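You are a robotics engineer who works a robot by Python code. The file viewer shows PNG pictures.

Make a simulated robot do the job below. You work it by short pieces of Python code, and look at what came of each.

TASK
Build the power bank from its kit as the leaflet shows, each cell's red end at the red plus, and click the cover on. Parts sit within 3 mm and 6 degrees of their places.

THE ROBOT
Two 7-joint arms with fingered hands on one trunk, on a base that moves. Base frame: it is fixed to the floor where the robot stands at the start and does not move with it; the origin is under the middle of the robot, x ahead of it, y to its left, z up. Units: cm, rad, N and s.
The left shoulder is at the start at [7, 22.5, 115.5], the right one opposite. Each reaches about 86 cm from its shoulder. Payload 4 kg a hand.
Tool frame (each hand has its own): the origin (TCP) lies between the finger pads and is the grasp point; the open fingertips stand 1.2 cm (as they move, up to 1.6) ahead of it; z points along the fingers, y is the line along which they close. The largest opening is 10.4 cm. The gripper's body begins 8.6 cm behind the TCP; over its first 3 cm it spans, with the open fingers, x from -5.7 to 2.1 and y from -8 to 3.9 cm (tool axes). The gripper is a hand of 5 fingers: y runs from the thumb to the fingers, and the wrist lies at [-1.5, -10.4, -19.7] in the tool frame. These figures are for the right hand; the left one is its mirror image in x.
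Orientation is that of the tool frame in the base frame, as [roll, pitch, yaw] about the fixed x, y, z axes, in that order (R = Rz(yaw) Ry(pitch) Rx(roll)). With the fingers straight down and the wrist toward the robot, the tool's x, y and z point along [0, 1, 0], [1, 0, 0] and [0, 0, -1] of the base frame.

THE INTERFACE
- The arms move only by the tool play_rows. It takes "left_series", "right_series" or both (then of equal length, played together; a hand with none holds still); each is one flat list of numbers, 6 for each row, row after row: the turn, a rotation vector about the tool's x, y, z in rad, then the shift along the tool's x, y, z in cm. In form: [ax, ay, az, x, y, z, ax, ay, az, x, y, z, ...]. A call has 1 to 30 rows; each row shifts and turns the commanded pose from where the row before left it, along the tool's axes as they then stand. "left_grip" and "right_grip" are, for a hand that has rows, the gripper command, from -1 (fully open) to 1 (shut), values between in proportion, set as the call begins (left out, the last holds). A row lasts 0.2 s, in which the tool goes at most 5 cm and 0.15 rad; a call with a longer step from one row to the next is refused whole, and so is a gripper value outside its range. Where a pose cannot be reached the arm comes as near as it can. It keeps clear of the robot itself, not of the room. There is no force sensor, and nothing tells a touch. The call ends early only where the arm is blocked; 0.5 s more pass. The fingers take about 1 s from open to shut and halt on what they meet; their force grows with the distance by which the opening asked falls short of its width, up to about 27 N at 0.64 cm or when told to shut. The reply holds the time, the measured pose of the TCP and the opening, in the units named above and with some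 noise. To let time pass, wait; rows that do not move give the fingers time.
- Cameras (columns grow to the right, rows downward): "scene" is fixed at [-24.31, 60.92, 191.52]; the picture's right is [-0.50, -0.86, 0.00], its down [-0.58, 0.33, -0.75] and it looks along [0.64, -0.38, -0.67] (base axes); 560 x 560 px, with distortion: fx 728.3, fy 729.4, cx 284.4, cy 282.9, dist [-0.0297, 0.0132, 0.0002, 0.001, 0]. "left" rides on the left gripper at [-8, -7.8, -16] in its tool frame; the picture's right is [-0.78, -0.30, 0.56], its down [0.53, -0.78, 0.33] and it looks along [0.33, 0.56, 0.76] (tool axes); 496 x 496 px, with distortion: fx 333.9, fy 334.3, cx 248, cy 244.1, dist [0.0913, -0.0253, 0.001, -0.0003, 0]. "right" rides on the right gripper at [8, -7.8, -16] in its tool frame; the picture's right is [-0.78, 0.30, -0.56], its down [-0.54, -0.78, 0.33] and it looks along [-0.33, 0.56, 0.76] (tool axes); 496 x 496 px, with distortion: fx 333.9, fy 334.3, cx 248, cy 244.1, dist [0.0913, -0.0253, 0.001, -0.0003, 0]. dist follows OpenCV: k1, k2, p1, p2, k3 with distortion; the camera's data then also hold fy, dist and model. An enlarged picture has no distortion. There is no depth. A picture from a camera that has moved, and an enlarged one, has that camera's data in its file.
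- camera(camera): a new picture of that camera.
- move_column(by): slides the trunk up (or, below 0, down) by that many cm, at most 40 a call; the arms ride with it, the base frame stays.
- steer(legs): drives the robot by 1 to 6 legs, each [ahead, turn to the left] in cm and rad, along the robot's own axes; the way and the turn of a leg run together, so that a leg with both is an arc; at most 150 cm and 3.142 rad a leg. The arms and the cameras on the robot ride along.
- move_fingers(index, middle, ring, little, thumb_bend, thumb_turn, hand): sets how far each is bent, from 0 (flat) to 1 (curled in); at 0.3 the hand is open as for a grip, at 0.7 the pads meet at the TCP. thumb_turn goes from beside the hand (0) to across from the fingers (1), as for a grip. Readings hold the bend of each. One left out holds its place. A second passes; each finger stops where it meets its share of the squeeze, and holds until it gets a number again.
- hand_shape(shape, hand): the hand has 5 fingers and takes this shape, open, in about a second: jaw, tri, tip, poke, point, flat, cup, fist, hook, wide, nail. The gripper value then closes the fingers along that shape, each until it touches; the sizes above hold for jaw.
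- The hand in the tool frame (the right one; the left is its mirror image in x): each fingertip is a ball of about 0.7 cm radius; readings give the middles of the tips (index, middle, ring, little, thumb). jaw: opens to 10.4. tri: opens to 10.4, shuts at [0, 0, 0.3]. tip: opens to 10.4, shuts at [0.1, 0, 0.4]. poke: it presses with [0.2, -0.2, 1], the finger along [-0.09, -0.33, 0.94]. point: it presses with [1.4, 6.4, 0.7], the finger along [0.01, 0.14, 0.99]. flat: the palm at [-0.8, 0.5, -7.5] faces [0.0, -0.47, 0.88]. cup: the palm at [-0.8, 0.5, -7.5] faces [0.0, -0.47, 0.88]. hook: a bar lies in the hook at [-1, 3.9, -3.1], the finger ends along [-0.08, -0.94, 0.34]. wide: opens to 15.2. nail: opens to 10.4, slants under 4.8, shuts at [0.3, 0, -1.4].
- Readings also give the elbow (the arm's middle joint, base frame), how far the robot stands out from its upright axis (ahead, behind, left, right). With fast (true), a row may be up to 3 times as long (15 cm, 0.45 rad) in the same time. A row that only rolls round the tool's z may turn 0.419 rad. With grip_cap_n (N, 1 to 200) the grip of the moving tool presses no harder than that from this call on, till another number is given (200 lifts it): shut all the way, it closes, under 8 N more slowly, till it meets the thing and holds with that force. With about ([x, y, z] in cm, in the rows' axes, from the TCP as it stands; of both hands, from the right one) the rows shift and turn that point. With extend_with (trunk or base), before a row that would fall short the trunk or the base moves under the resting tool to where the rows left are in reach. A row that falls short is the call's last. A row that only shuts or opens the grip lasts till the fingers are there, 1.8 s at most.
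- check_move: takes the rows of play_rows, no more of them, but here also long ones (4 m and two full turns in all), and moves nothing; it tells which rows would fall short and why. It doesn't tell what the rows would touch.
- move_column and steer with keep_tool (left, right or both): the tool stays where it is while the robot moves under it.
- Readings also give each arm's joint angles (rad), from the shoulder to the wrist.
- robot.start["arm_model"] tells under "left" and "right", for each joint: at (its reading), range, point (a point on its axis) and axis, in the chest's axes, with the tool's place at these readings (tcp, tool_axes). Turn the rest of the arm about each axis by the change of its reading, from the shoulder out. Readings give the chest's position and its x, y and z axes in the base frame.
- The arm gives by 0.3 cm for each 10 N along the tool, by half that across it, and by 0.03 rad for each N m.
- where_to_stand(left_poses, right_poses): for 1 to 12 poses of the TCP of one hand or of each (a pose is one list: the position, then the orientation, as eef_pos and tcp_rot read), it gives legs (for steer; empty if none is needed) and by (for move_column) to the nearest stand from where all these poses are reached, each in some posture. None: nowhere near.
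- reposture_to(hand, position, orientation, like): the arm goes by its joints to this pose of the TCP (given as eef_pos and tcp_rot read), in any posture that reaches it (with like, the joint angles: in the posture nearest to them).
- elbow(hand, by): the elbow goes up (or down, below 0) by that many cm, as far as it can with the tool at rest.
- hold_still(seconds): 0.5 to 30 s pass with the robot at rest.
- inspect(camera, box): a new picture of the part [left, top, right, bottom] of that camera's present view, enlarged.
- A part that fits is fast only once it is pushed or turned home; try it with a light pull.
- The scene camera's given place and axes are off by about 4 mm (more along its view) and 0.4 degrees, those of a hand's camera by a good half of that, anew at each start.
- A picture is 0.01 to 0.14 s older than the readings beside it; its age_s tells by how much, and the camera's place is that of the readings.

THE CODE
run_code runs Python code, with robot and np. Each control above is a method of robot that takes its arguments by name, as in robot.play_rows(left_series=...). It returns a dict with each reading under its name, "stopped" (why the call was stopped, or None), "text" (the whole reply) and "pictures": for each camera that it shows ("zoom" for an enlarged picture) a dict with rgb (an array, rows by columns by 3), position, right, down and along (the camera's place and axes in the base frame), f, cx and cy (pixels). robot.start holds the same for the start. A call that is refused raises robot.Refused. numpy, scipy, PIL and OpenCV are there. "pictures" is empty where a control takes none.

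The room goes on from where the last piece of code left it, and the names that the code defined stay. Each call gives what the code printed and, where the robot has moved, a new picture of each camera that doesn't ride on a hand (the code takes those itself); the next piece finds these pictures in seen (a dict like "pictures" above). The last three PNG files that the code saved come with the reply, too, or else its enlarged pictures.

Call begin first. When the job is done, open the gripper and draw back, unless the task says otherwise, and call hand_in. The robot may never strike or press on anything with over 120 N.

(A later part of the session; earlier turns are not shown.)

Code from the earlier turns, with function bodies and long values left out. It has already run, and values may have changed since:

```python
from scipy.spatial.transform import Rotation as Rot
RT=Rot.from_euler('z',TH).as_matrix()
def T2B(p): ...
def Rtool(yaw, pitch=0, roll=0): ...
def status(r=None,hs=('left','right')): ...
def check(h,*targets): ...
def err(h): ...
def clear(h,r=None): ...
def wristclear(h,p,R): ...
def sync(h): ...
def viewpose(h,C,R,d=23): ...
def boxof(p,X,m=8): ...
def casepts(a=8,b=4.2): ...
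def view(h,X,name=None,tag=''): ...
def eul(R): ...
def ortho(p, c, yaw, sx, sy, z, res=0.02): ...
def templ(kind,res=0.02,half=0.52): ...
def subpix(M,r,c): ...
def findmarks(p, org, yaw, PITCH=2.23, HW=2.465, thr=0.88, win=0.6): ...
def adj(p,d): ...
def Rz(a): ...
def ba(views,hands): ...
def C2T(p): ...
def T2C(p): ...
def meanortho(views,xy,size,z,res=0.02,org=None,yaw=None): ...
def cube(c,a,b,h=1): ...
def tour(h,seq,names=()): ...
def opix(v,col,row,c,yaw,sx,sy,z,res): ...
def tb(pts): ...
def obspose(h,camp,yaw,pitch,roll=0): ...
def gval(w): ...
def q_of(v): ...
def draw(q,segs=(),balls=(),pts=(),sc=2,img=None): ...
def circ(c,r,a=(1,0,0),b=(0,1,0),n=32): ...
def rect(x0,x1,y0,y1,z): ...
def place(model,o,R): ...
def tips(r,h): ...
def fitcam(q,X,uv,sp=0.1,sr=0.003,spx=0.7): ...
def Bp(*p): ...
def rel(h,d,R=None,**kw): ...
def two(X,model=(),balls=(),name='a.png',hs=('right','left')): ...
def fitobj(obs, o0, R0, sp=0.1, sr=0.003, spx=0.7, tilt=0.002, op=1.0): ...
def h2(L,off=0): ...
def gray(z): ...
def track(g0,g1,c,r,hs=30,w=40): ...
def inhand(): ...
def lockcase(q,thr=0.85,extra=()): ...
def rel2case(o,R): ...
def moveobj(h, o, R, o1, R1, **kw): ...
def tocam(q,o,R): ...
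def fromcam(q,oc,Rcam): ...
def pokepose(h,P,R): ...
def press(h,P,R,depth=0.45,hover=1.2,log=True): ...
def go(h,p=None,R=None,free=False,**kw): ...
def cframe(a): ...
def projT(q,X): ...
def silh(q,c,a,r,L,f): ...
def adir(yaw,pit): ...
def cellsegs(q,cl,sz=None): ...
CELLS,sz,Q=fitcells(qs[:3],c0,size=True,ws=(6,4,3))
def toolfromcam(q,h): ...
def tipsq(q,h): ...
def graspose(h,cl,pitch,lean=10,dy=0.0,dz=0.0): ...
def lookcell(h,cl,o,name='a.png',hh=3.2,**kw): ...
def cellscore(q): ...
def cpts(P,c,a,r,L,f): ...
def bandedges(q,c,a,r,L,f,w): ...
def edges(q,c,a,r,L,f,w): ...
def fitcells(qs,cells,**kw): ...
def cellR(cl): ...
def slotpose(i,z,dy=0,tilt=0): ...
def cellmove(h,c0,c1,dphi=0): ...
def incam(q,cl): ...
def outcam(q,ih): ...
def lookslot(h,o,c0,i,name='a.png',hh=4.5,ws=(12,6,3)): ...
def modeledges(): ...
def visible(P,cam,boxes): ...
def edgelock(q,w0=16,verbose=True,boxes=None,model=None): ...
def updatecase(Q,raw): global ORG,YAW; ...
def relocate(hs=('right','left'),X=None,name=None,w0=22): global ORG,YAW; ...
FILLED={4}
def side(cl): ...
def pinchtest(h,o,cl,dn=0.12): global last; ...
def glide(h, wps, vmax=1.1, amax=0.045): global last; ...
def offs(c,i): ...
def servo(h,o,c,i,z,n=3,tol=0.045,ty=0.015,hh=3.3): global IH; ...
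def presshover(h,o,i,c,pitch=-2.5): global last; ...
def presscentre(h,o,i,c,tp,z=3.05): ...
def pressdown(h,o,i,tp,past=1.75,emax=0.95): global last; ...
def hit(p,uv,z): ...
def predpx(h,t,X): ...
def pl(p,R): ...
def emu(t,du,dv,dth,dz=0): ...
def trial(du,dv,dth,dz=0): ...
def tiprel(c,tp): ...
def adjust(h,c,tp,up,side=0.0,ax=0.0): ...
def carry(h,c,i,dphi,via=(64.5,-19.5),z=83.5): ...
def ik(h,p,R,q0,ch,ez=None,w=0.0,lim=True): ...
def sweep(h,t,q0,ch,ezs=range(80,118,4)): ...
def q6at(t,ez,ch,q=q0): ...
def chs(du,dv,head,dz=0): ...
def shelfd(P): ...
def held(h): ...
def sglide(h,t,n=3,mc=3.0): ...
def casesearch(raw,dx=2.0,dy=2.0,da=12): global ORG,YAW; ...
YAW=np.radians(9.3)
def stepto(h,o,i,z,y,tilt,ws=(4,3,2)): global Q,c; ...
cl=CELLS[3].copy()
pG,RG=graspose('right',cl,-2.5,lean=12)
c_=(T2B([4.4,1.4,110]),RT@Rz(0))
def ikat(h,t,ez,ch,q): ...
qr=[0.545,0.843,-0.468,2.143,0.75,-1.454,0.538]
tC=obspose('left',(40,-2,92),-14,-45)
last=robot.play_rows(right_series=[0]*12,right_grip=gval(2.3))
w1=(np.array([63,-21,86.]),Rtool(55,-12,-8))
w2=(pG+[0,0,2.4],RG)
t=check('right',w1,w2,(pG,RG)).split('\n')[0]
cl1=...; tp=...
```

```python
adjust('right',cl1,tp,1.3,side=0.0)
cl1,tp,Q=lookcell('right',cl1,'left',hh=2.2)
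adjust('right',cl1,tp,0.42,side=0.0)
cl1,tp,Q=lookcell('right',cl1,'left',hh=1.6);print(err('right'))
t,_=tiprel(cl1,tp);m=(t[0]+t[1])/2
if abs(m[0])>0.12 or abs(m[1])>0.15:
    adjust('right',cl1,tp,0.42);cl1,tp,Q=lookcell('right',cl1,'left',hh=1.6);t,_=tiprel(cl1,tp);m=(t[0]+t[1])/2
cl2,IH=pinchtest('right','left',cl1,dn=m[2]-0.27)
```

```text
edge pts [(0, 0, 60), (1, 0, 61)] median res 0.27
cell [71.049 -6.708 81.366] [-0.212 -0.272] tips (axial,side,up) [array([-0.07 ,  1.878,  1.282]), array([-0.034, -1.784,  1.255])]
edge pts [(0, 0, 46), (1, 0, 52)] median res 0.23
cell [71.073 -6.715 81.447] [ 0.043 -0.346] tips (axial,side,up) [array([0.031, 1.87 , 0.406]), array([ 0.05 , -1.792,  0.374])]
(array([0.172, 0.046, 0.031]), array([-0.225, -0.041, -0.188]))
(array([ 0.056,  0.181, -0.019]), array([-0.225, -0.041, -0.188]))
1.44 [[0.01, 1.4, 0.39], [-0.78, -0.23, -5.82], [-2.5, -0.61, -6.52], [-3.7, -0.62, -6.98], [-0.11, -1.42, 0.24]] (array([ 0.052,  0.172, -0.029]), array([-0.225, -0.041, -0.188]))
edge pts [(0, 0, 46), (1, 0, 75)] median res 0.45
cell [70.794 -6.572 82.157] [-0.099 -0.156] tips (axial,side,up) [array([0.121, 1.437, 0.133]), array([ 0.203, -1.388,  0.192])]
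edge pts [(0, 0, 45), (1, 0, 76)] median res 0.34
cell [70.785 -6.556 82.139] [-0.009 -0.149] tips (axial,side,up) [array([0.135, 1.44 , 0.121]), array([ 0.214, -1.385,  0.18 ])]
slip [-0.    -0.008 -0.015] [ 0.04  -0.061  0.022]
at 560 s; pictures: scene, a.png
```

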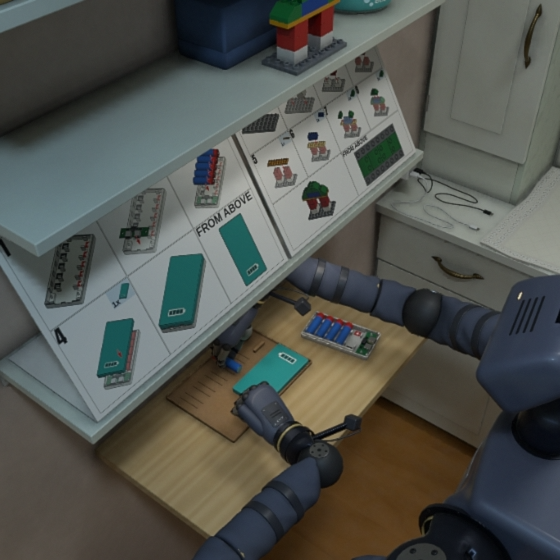

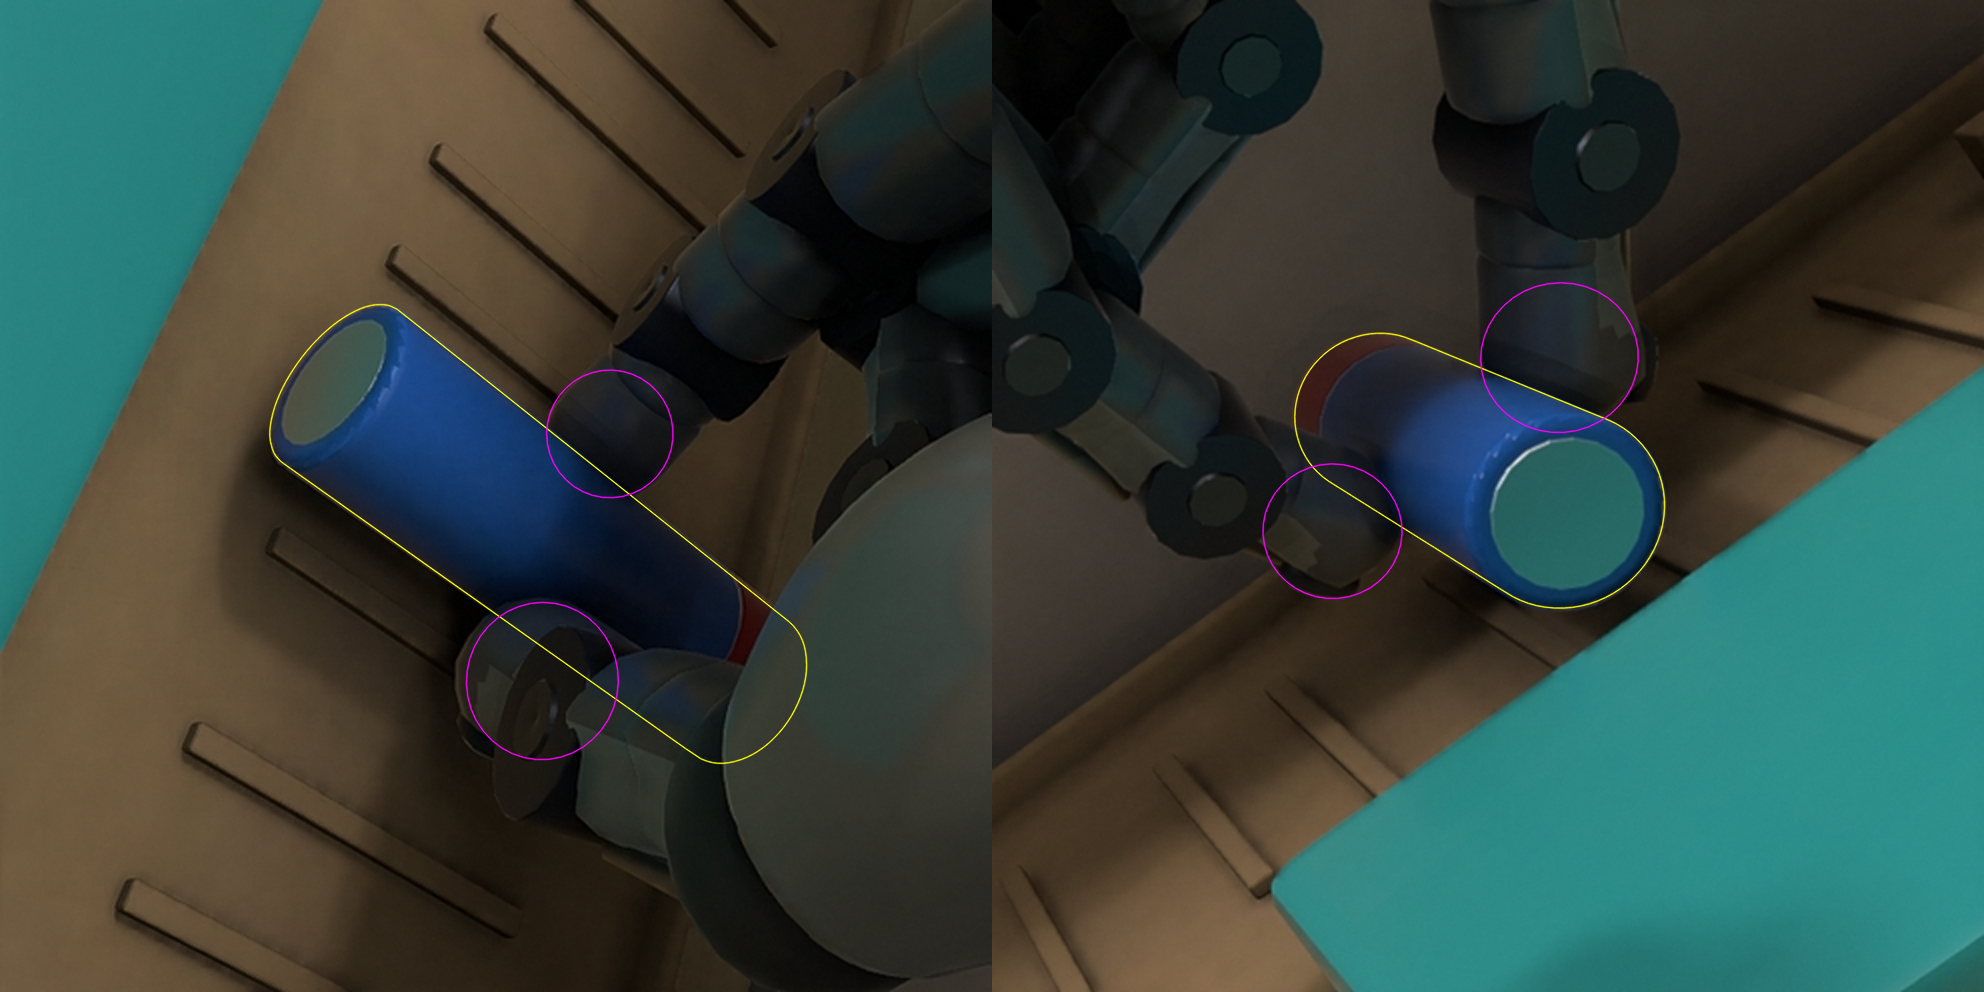

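```python
pu,mid,tS,ok=carry('right',cl2,0,-9,via=(63,-18))
print(Rot.from_matrix(Rtool(np.degrees(YAW)).T@tS[1]).as_euler('XYZ',degrees=True))
if ok:
    glide('right',[pu])
    if sglide('right',mid,2,mc=2) and last['right_width']>1.0: sglide('right',tS,3,mc=2.5)
    status(hs=['right'])
    tO=obspose('left',(33,-12.5,91.5),-27,-45);print(check('left',tO).split('\n')[0],predpx('left',tO,[C2T([-4.4,0,1.5]),C2T([-8,-3,1])]))
    go('left',*tO,step=2.0,free=True)
    c,Q=lookslot('right','left',None,0);print('slip',incam(Q[0],c)[0]-IH[0])
```

```text
every row is in reach -79.81848613446327
[-11.505 -12.148  -0.022]
glide right 1.43 clear 3.3 elbow [ 40.816 -30.049  95.79 ] [ 0.043  0.122 -0.1  ] [-0.225  0.108 -0.188]
glide right 1.43 clear 3.9 elbow [ 35.254 -38.215  92.79 ] [ 0.051  0.178 -0.074] [-0.18   0.206 -0.208]
glide right 1.43 clear 4.4 elbow [ 29.621 -44.01   92.02 ] [0.157 0.03  0.051] [-0.157  0.022 -0.099]
glide right 1.43 clear 7.0 elbow [ 25.69  -46.539  92.24 ] [0.142 0.023 0.165] [-0.102 -0.067  0.028]
glide right 1.43 clear 10.3 elbow [ 22.587 -48.645  92.4  ] [ 0.082  0.274 -0.002] [-0.149 -0.098 -0.255]
glide right 1.51 clear 13.3 elbow [ 19.678 -49.899  93.27 ] [ 0.043  0.082 -0.048] [-0.323  0.159  0.071]
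right tcp [ 54.609 -28.404  84.07 ] yaw 10.3 z [0.227, -0.178, -0.958] w 1.51 wrist [ 40.288 -28.104 101.208] elbow [ 19.63  -49.862  93.171] q [0.457, 1.075, -0.504, 2.274, 0.548, -1.306, 0.634]
base [3.61, 3.03, 0.381] chest [  4.427   1.411 107.25 ] stopped None t 572.9
every row is in reach ([[438.0, 201.0], [514.0, 170.0]], [28.5, 28.7])
edgelock shift [ 3. -3.] pts 423 of 561 med res 0.54 [-0.079  0.034  0.077] [-0.131 -0.026  0.003]
edgelock shift [-4.  3.] pts 455 of 504 med res 0.55 [ 0.095 -0.042 -0.047] [ 0.079 -0.013  0.014]
edge pts [(0, 0, 33), (1, 0, 29)] median res 0.24
cell in case [-0.01  -0.025  3.176] yaw,tilt [-0.154  0.613] in-hand predicted [-0.07  0.05  3.28]
slip [-0.021  0.041  0.134]
at 575 s; pictures: scene, a.png
```

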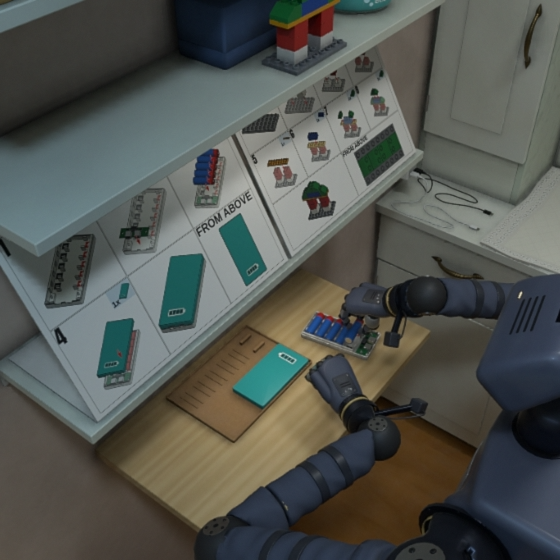

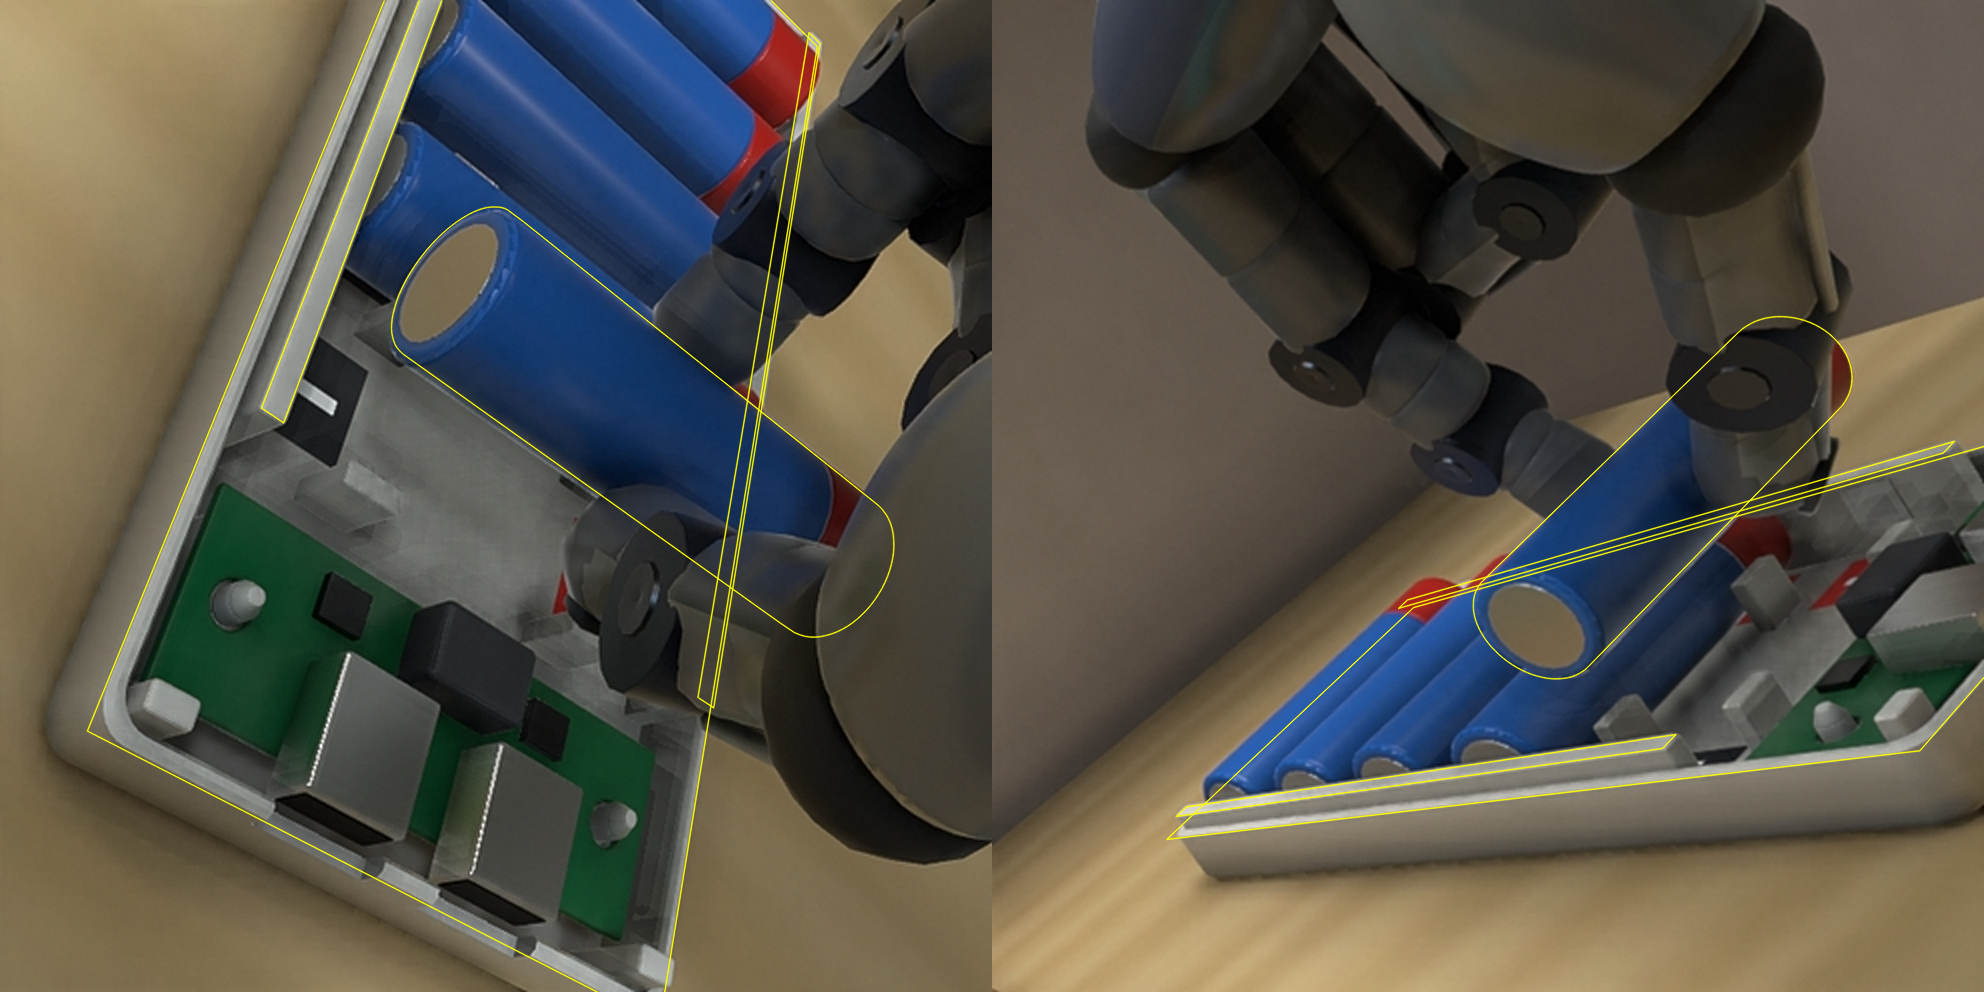

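```python
tO=obspose('left',(32,-14,91.5),-31,-45)
if check('left',tO).startswith('every'): go('left',*tO,step=1.0,free=True)
IH=incam(Q[0],c)
go('right',*cellmove('right',c,slotpose(0,2.7,0.1,-2.5)),step=0.3,astep=0.03)
c,Q=lookslot('right','left',None,0,hh=3.8,ws=(8,4,2));IH=incam(Q[0],c)
stepto('right','left',0,2.35,0.1,-3.5);IH=incam(Q[0],c)
print('tips in case',[T2C(t) for t in tipsq(Q[0],'right')])
```

```text
edgelock shift [-1. -4.] pts 413 of 553 med res 0.72 [-0.071  0.01   0.112] [-0.288  0.106 -0.288]
edgelock shift [-7.  1.] pts 473 of 523 med res 0.66 [ 0.196  0.004 -0.023] [ 0.039 -0.014  0.035]
edge pts [(0, 0, 23), (1, 0, 23)] median res 0.14
cell in case [-0.012  0.     2.805] yaw,tilt [ 0.269 -2.818] in-hand predicted [ 0.088 -0.081  2.71 ]
edgelock shift [  2. -10.] pts 376 of 544 med res 0.71 [-0.129  0.086  0.102] [-0.353  0.125 -0.35 ]
edgelock shift [-9.  1.] pts 429 of 508 med res 0.64 [ 0.199  0.004 -0.047] [ 0.059 -0.039  0.052]
edge pts [(0, 0, 25), (1, 0, 27)] median res 0.18
cell in case [-0.076  0.111  2.255] yaw,tilt [ 0.01  -3.581] in-hand predicted [-0.028  0.076  2.209]
  inhand [ 0.    -0.006 -0.075] [ 0.179 -0.09  -0.101]
tips in case [array([-3.125,  0.005,  2.542]), array([-5.875, -0.058,  2.057])]
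at 578 s; pictures: scene, a.png
```

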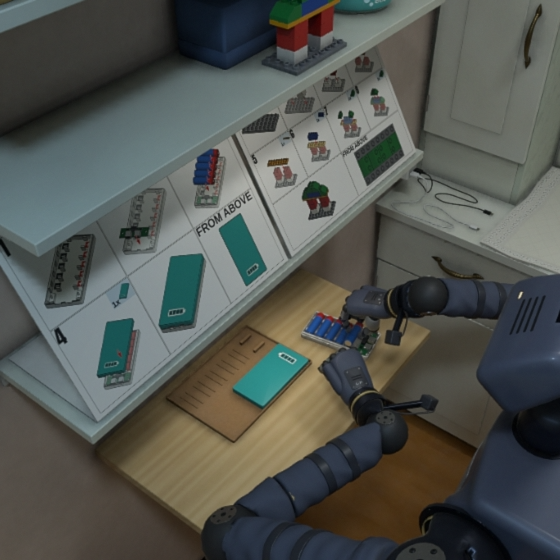

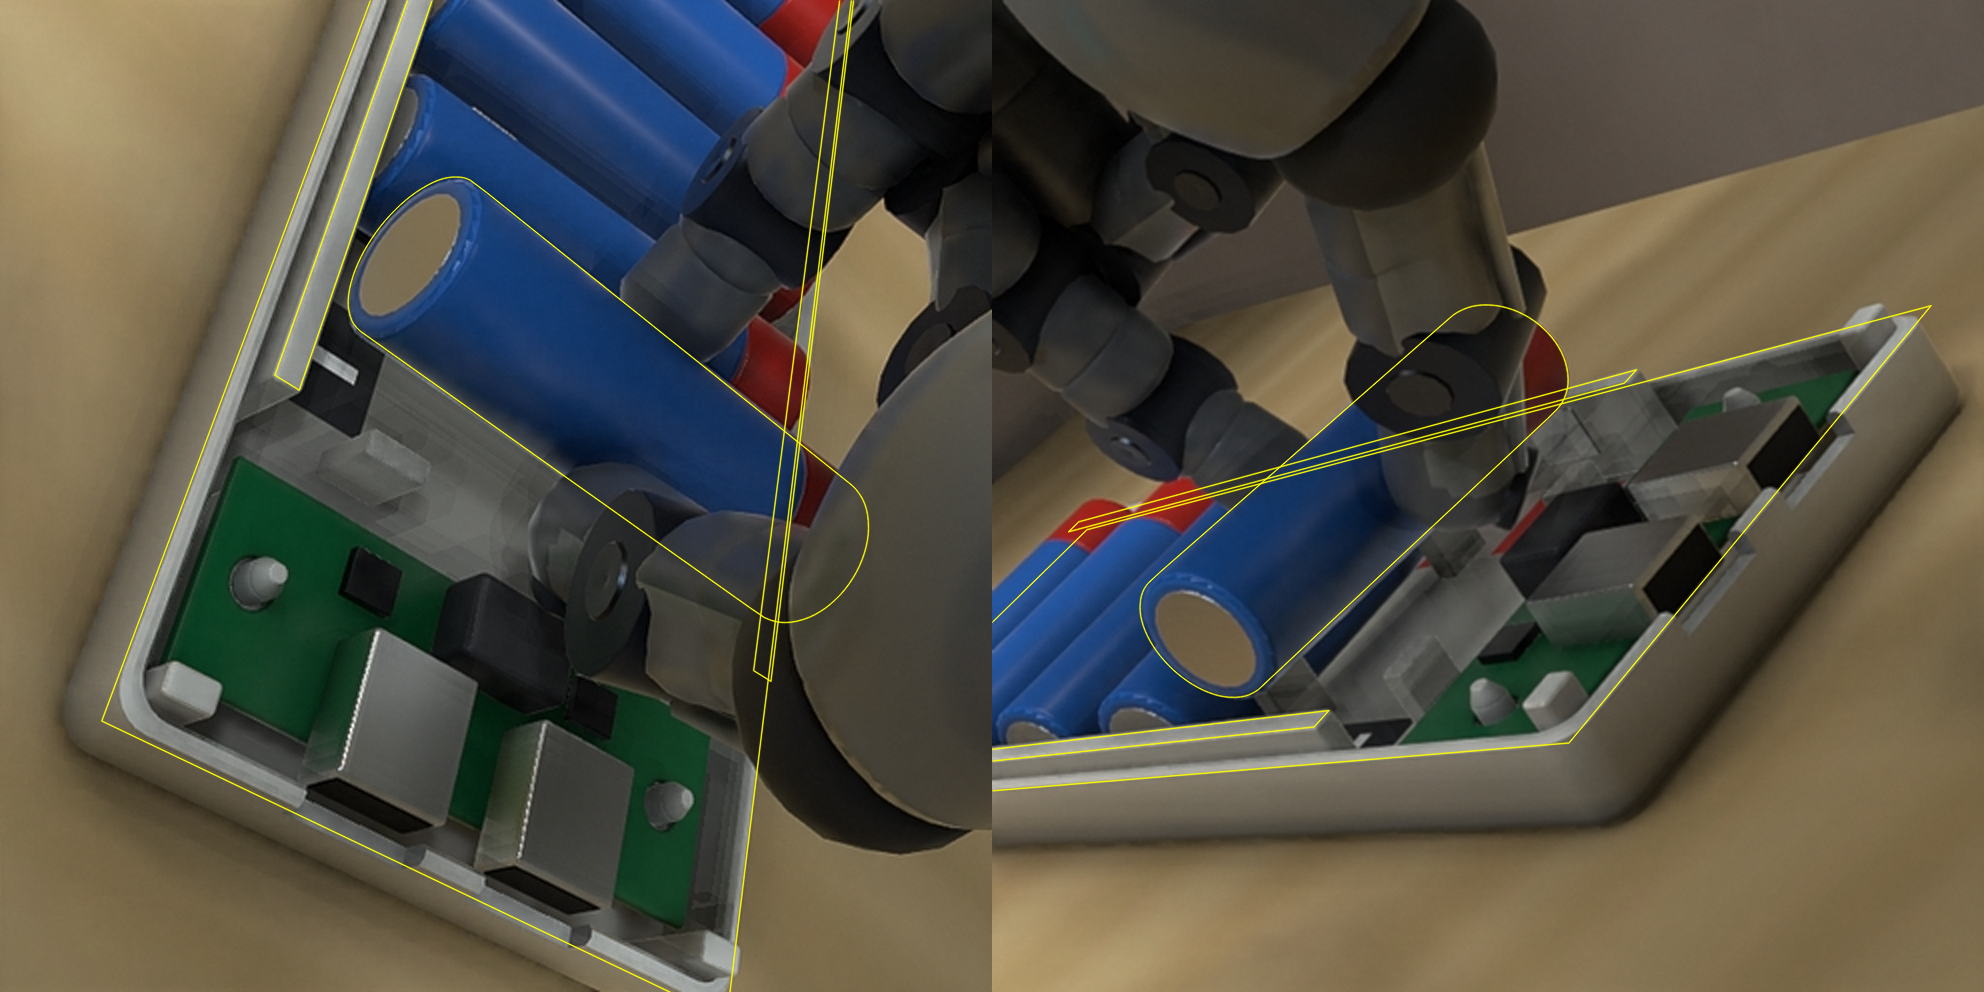

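```python
stepto('right','left',0,2.06,0.1,-4.0);print([T2C(t) for t in tipsq(Q[0],'right')])
stepto('right','left',0,2.04,-0.07,-3.0);print([T2C(t) for t in tipsq(Q[0],'right')])
```

```text
edgelock shift [ 0. -8.] pts 381 of 547 med res 0.70 [-0.028 -0.024  0.065] [-0.559  0.039 -0.244]
edgelock shift [-7.  1.] pts 424 of 508 med res 0.65 [0.252 0.021 0.053] [ 0.05  -0.074 -0.015]
edge pts [(0, 0, 23), (1, 0, 32)] median res 0.14
cell in case [0.053 0.168 2.052] yaw,tilt [ 0.716 -4.361] in-hand predicted [0.042 0.179 2.066]
  inhand [-0.     0.003  0.02 ] [ 0.183  0.16  -0.095]
[array([-3.008,  0.065,  2.35 ]), array([-5.758,  0.016,  1.864])]
edgelock shift [ 3. -3.] pts 358 of 545 med res 0.53 [-0.005  0.015 -0.028] [-0.075 -0.111  0.102]
edgelock shift [-9.  1.] pts 418 of 507 med res 0.63 [ 0.204  0.018 -0.058] [ 0.074 -0.088  0.057]
edge pts [(0, 0, 20), (1, 0, 34)] median res 0.19
cell in case [-0.004 -0.052  2.093] yaw,tilt [ 0.629 -3.509] in-hand predicted [-0.07   0.048  2.208]
  inhand [-0.002  0.052  0.156] [ 0.194  0.095 -0.016]
[array([-3.123, -0.069,  2.502]), array([-5.869, -0.109,  1.995])]
at 579 s; pictures: scene, a.png
```

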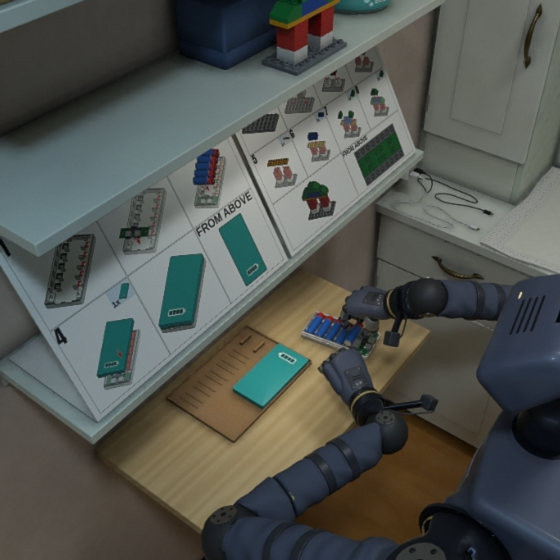

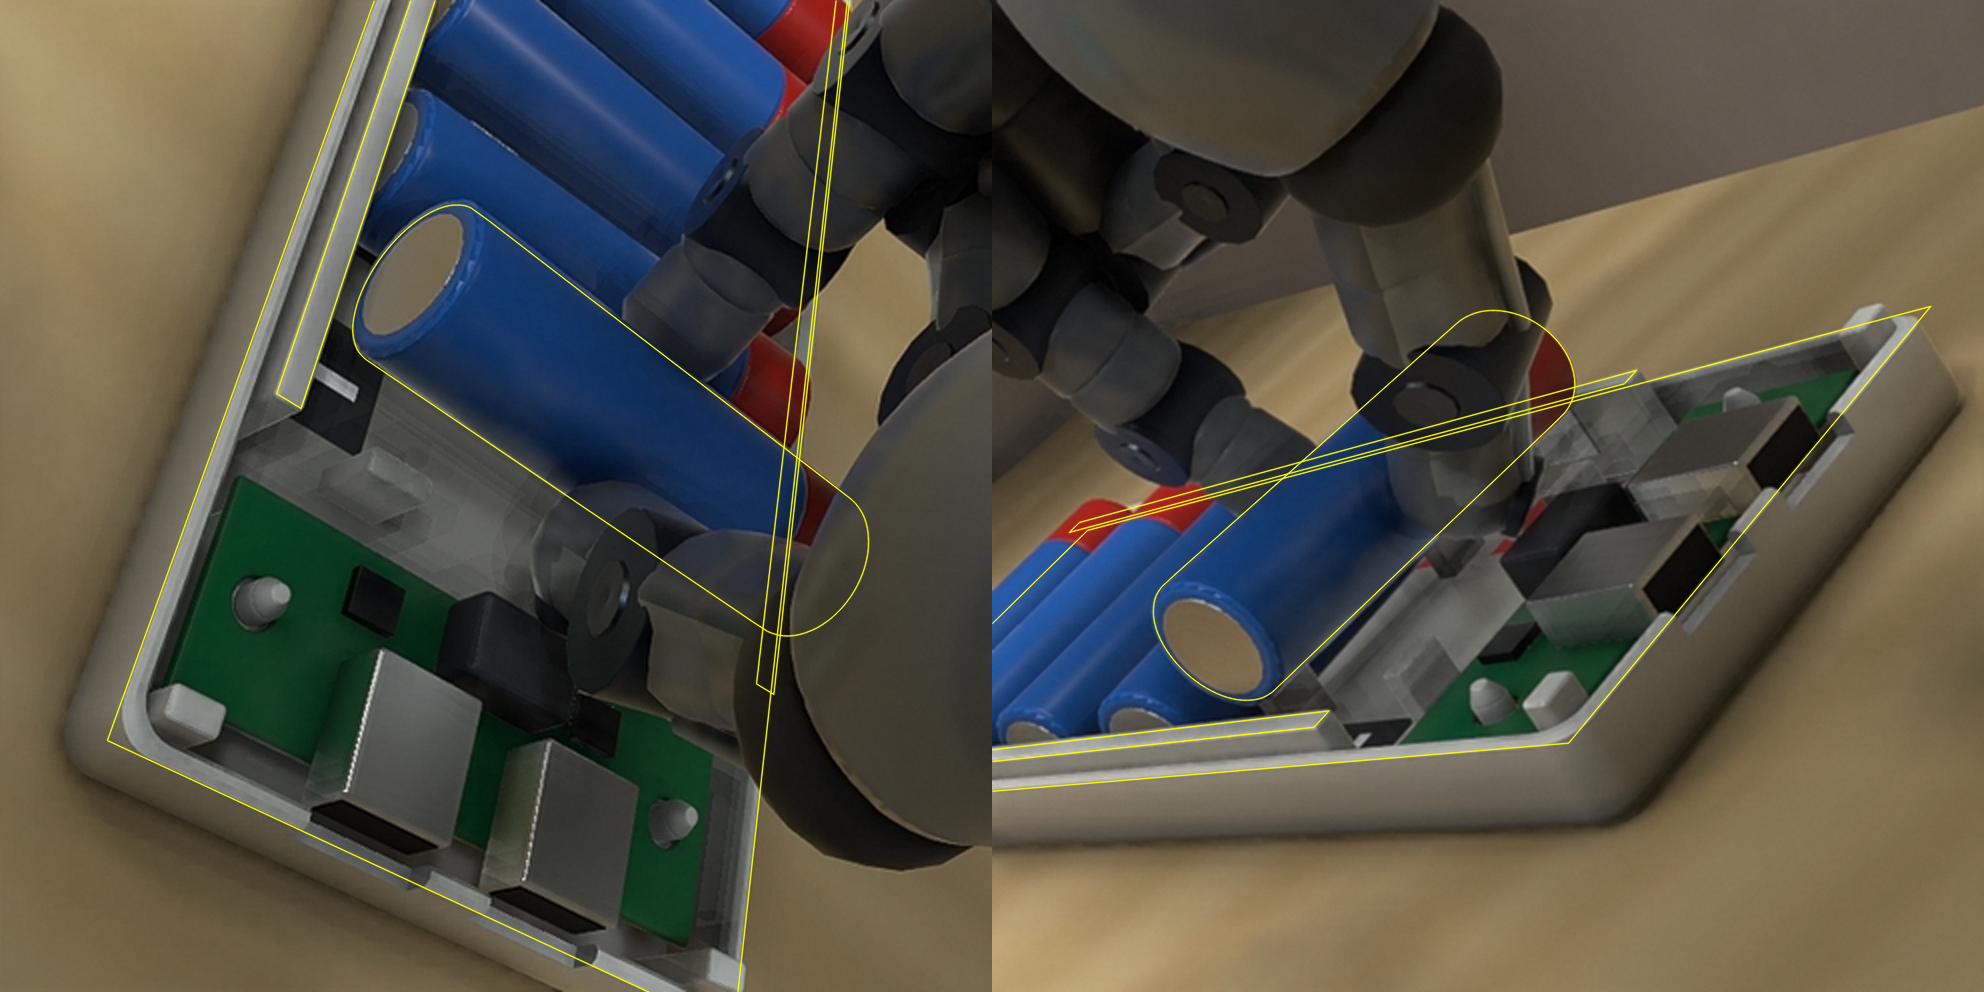

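```python
stepto('right','left',0,1.96,-0.1,-2.0);print([T2C(t) for t in tipsq(Q[0],'right')])
```

```text
edgelock shift [ 0. -3.] pts 364 of 540 med res 0.59 [ 0.011  0.026 -0.029] [-0.072  0.023  0.266]
edgelock shift [-6.  0.] pts 431 of 509 med res 0.66 [0.149 0.08  0.007] [ 0.162 -0.003  0.084]
edge pts [(0, 0, 33), (1, 0, 19)] median res 0.65
cell in case [-0.088  0.068  2.151] yaw,tilt [ 0.502 -2.987] in-hand predicted [-0.034  0.032  2.121]
  inhand [-0.004  0.005 -0.071] [ 0.271  0.068 -0.016]
[array([-3.089, -0.093,  2.413]), array([-5.837, -0.115,  1.914])]
at 580 s; pictures: scene, a.png
```

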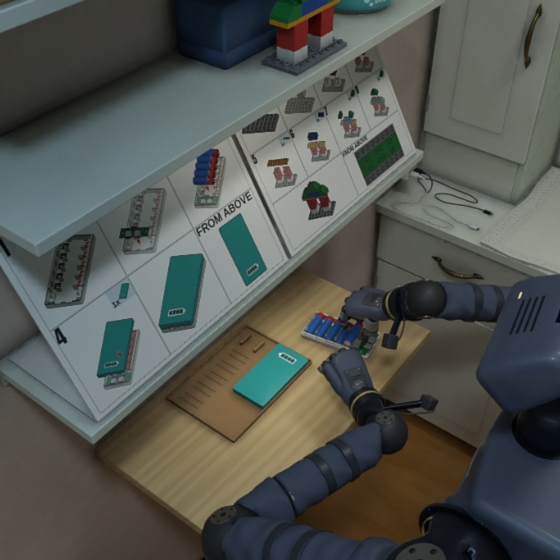

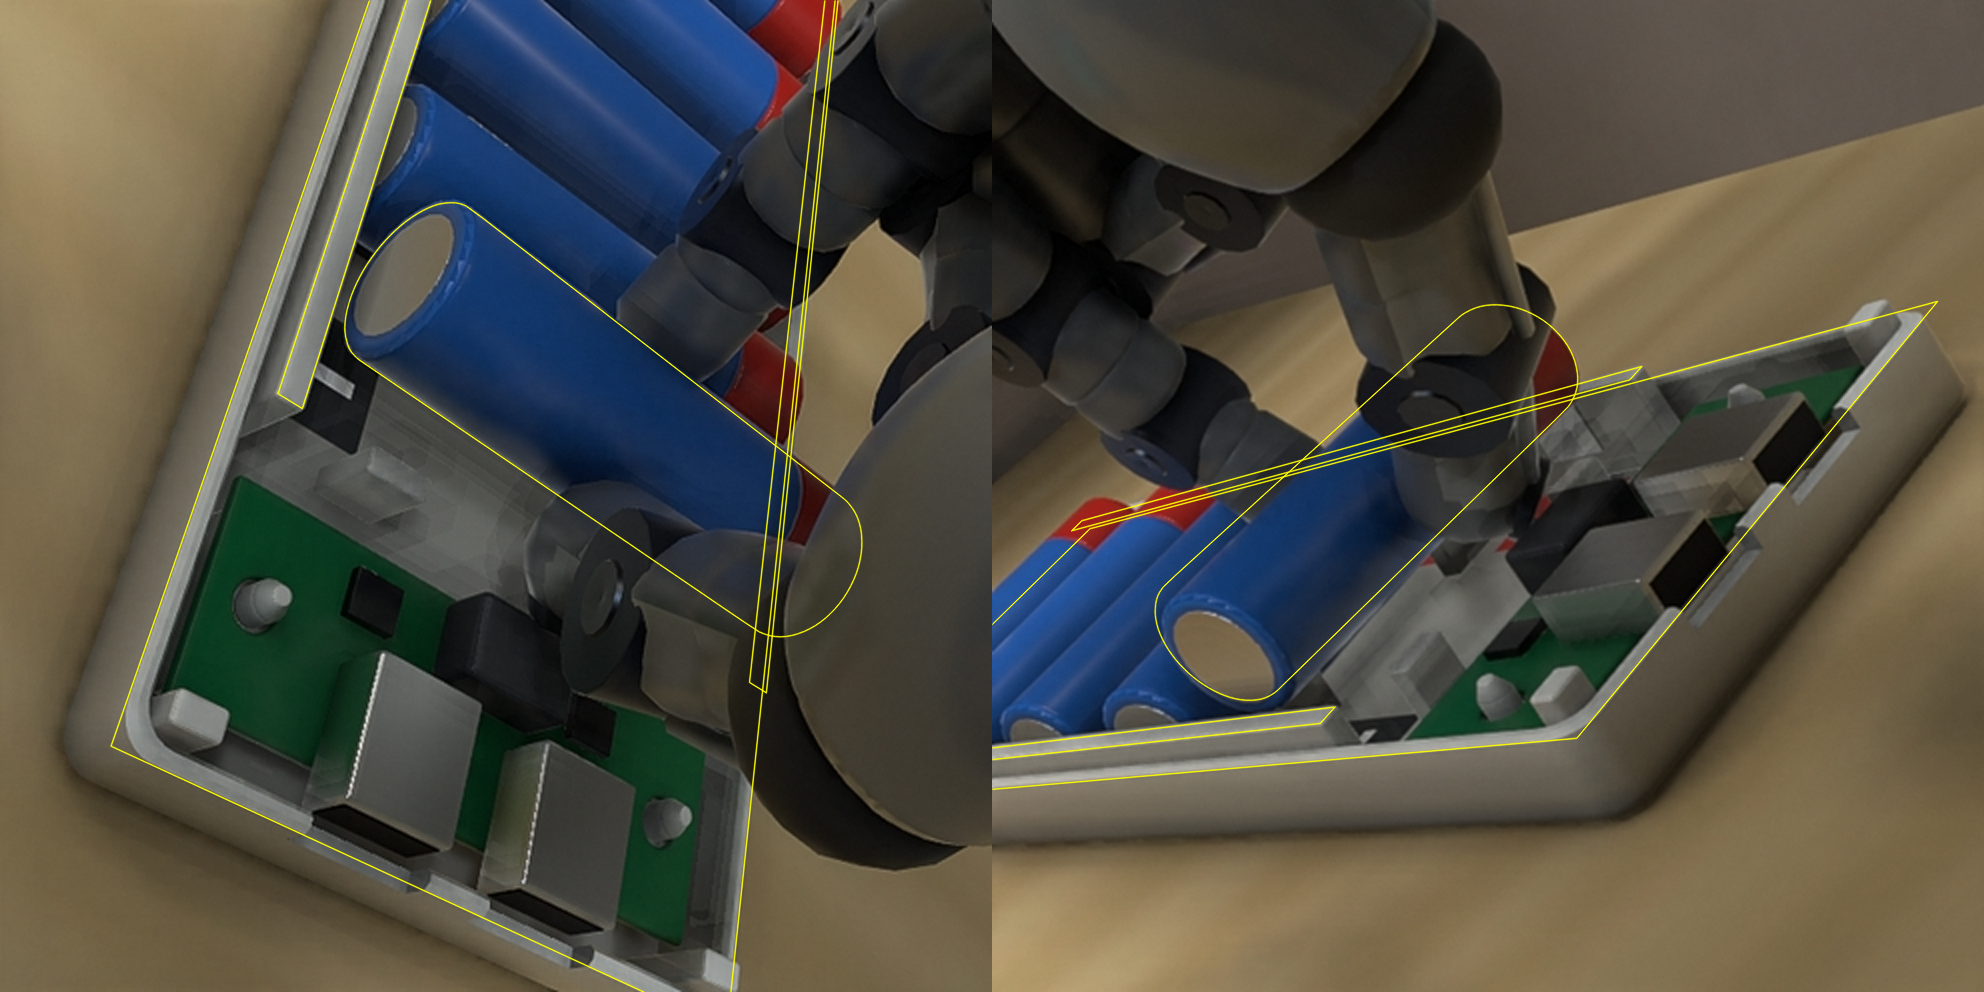

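```python
c,Q=lookslot('right','left',slotpose(0,2.0,-0.08,-2.2),0,hh=3.3,ws=(6,3,2));IH=incam(Q[0],c)
stepto('right','left',0,offs(c,0)[0][2]-0.06,offs(c,0)[0][1],0.0,ws=(6,3,2));print([T2C(t) for t in tipsq(Q[0],'right')])
```

```text
edgelock shift [ 0. -3.] pts 364 of 540 med res 0.54 [ 0.009  0.014 -0.02 ] [-0.112  0.029  0.261]
edgelock shift [-6.  0.] pts 425 of 509 med res 0.63 [0.188 0.088 0.036] [ 0.164 -0.055  0.044]
edge pts [(0, 0, 30), (1, 0, 37)] median res 0.37
cell in case [ 0.081 -0.06   1.985] yaw,tilt [-0.814 -0.435] in-hand predicted [ 0.   -0.08  2.  ]
edgelock shift [-1. -2.] pts 368 of 539 med res 0.63 [-0.139  0.059  0.064] [0.021 0.493 0.233]
edgelock shift [-6. -1.] pts 422 of 510 med res 0.67 [ 0.06   0.121 -0.036] [0.232 0.078 0.143]
edge pts [(0, 0, 25), (1, 0, 38)] median res 0.28
cell in case [-0.    -0.036  1.979] yaw,tilt [-0.754 -0.375] in-hand predicted [ 0.057 -0.092  1.907]
  inhand [ 0.014 -0.022 -0.106] [ 0.243  0.06  -0.027]
[array([-3.111, -0.105,  2.334]), array([-5.857, -0.157,  1.823])]
at 580 s; pictures: scene, a.png
```

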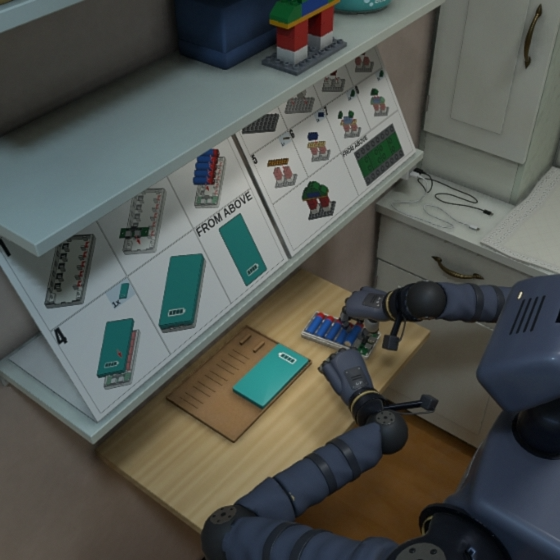

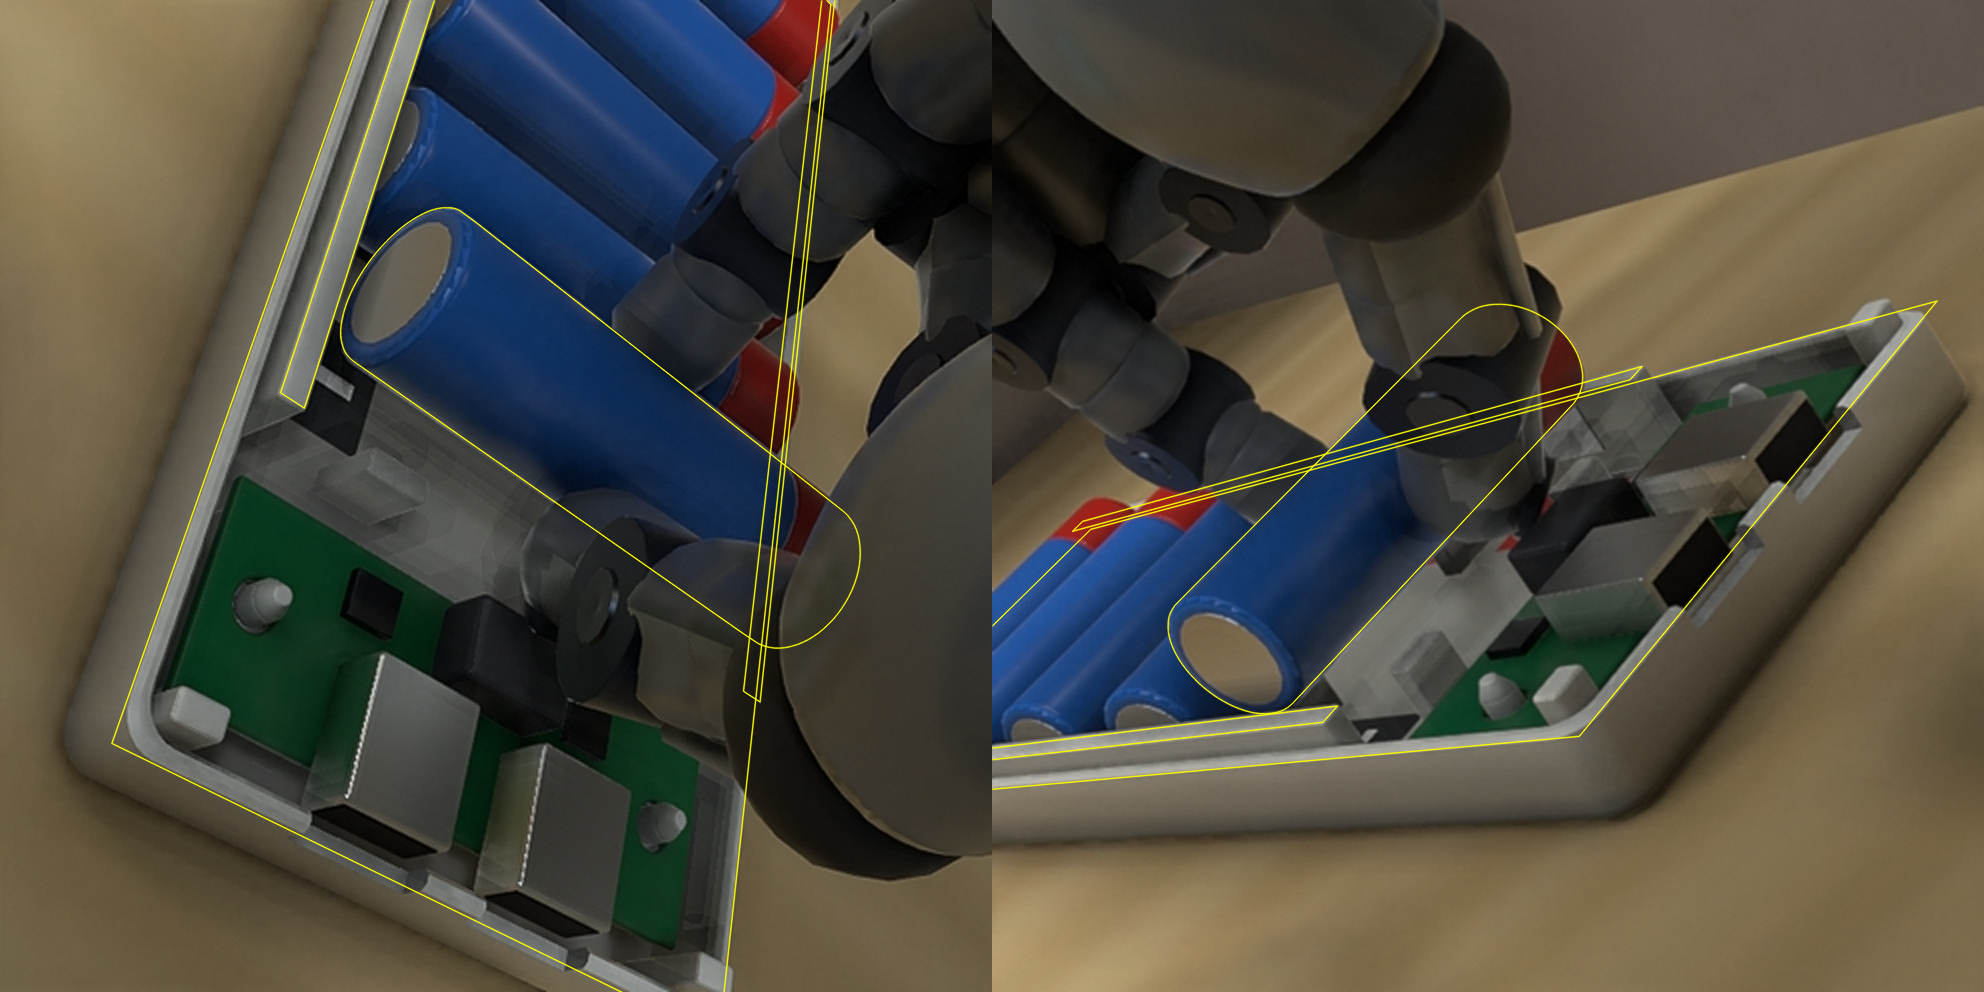

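```python
last=robot.play_rows(right_series=[0]*12,right_grip=gval(1.95));print(last['right_width'],last['right_fingertips'],err('right'))
c,Q=lookslot('right','left',slotpose(0,1.75,-0.03,0),0,hh=3.3,ws=(8,4,2))
```

```text
1.81 [[-0.02, 1.51, 0.38], [-0.79, -0.22, -5.92], [-2.58, -0.42, -6.48], [-3.68, -0.51, -6.95], [-0.06, -1.46, 0.14]] (array([ 0.211,  0.063, -0.017]), array([-0.085,  0.168, -0.178]))
edgelock shift [-1. -3.] pts 366 of 541 med res 0.54 [ 0.035  0.009 -0.026] [-0.099  0.053  0.416]
edgelock shift [-5. -1.] pts 424 of 509 med res 0.64 [ 0.051  0.094 -0.042] [0.203 0.088 0.154]
edge pts [(0, 0, 18), (1, 0, 15)] median res 0.43
cell in case [ 0.177 -0.061  2.058] yaw,tilt [-4.471 -2.315] in-hand predicted [ 0.   -0.03  1.75]
at 582 s; pictures: scene, a.png
```

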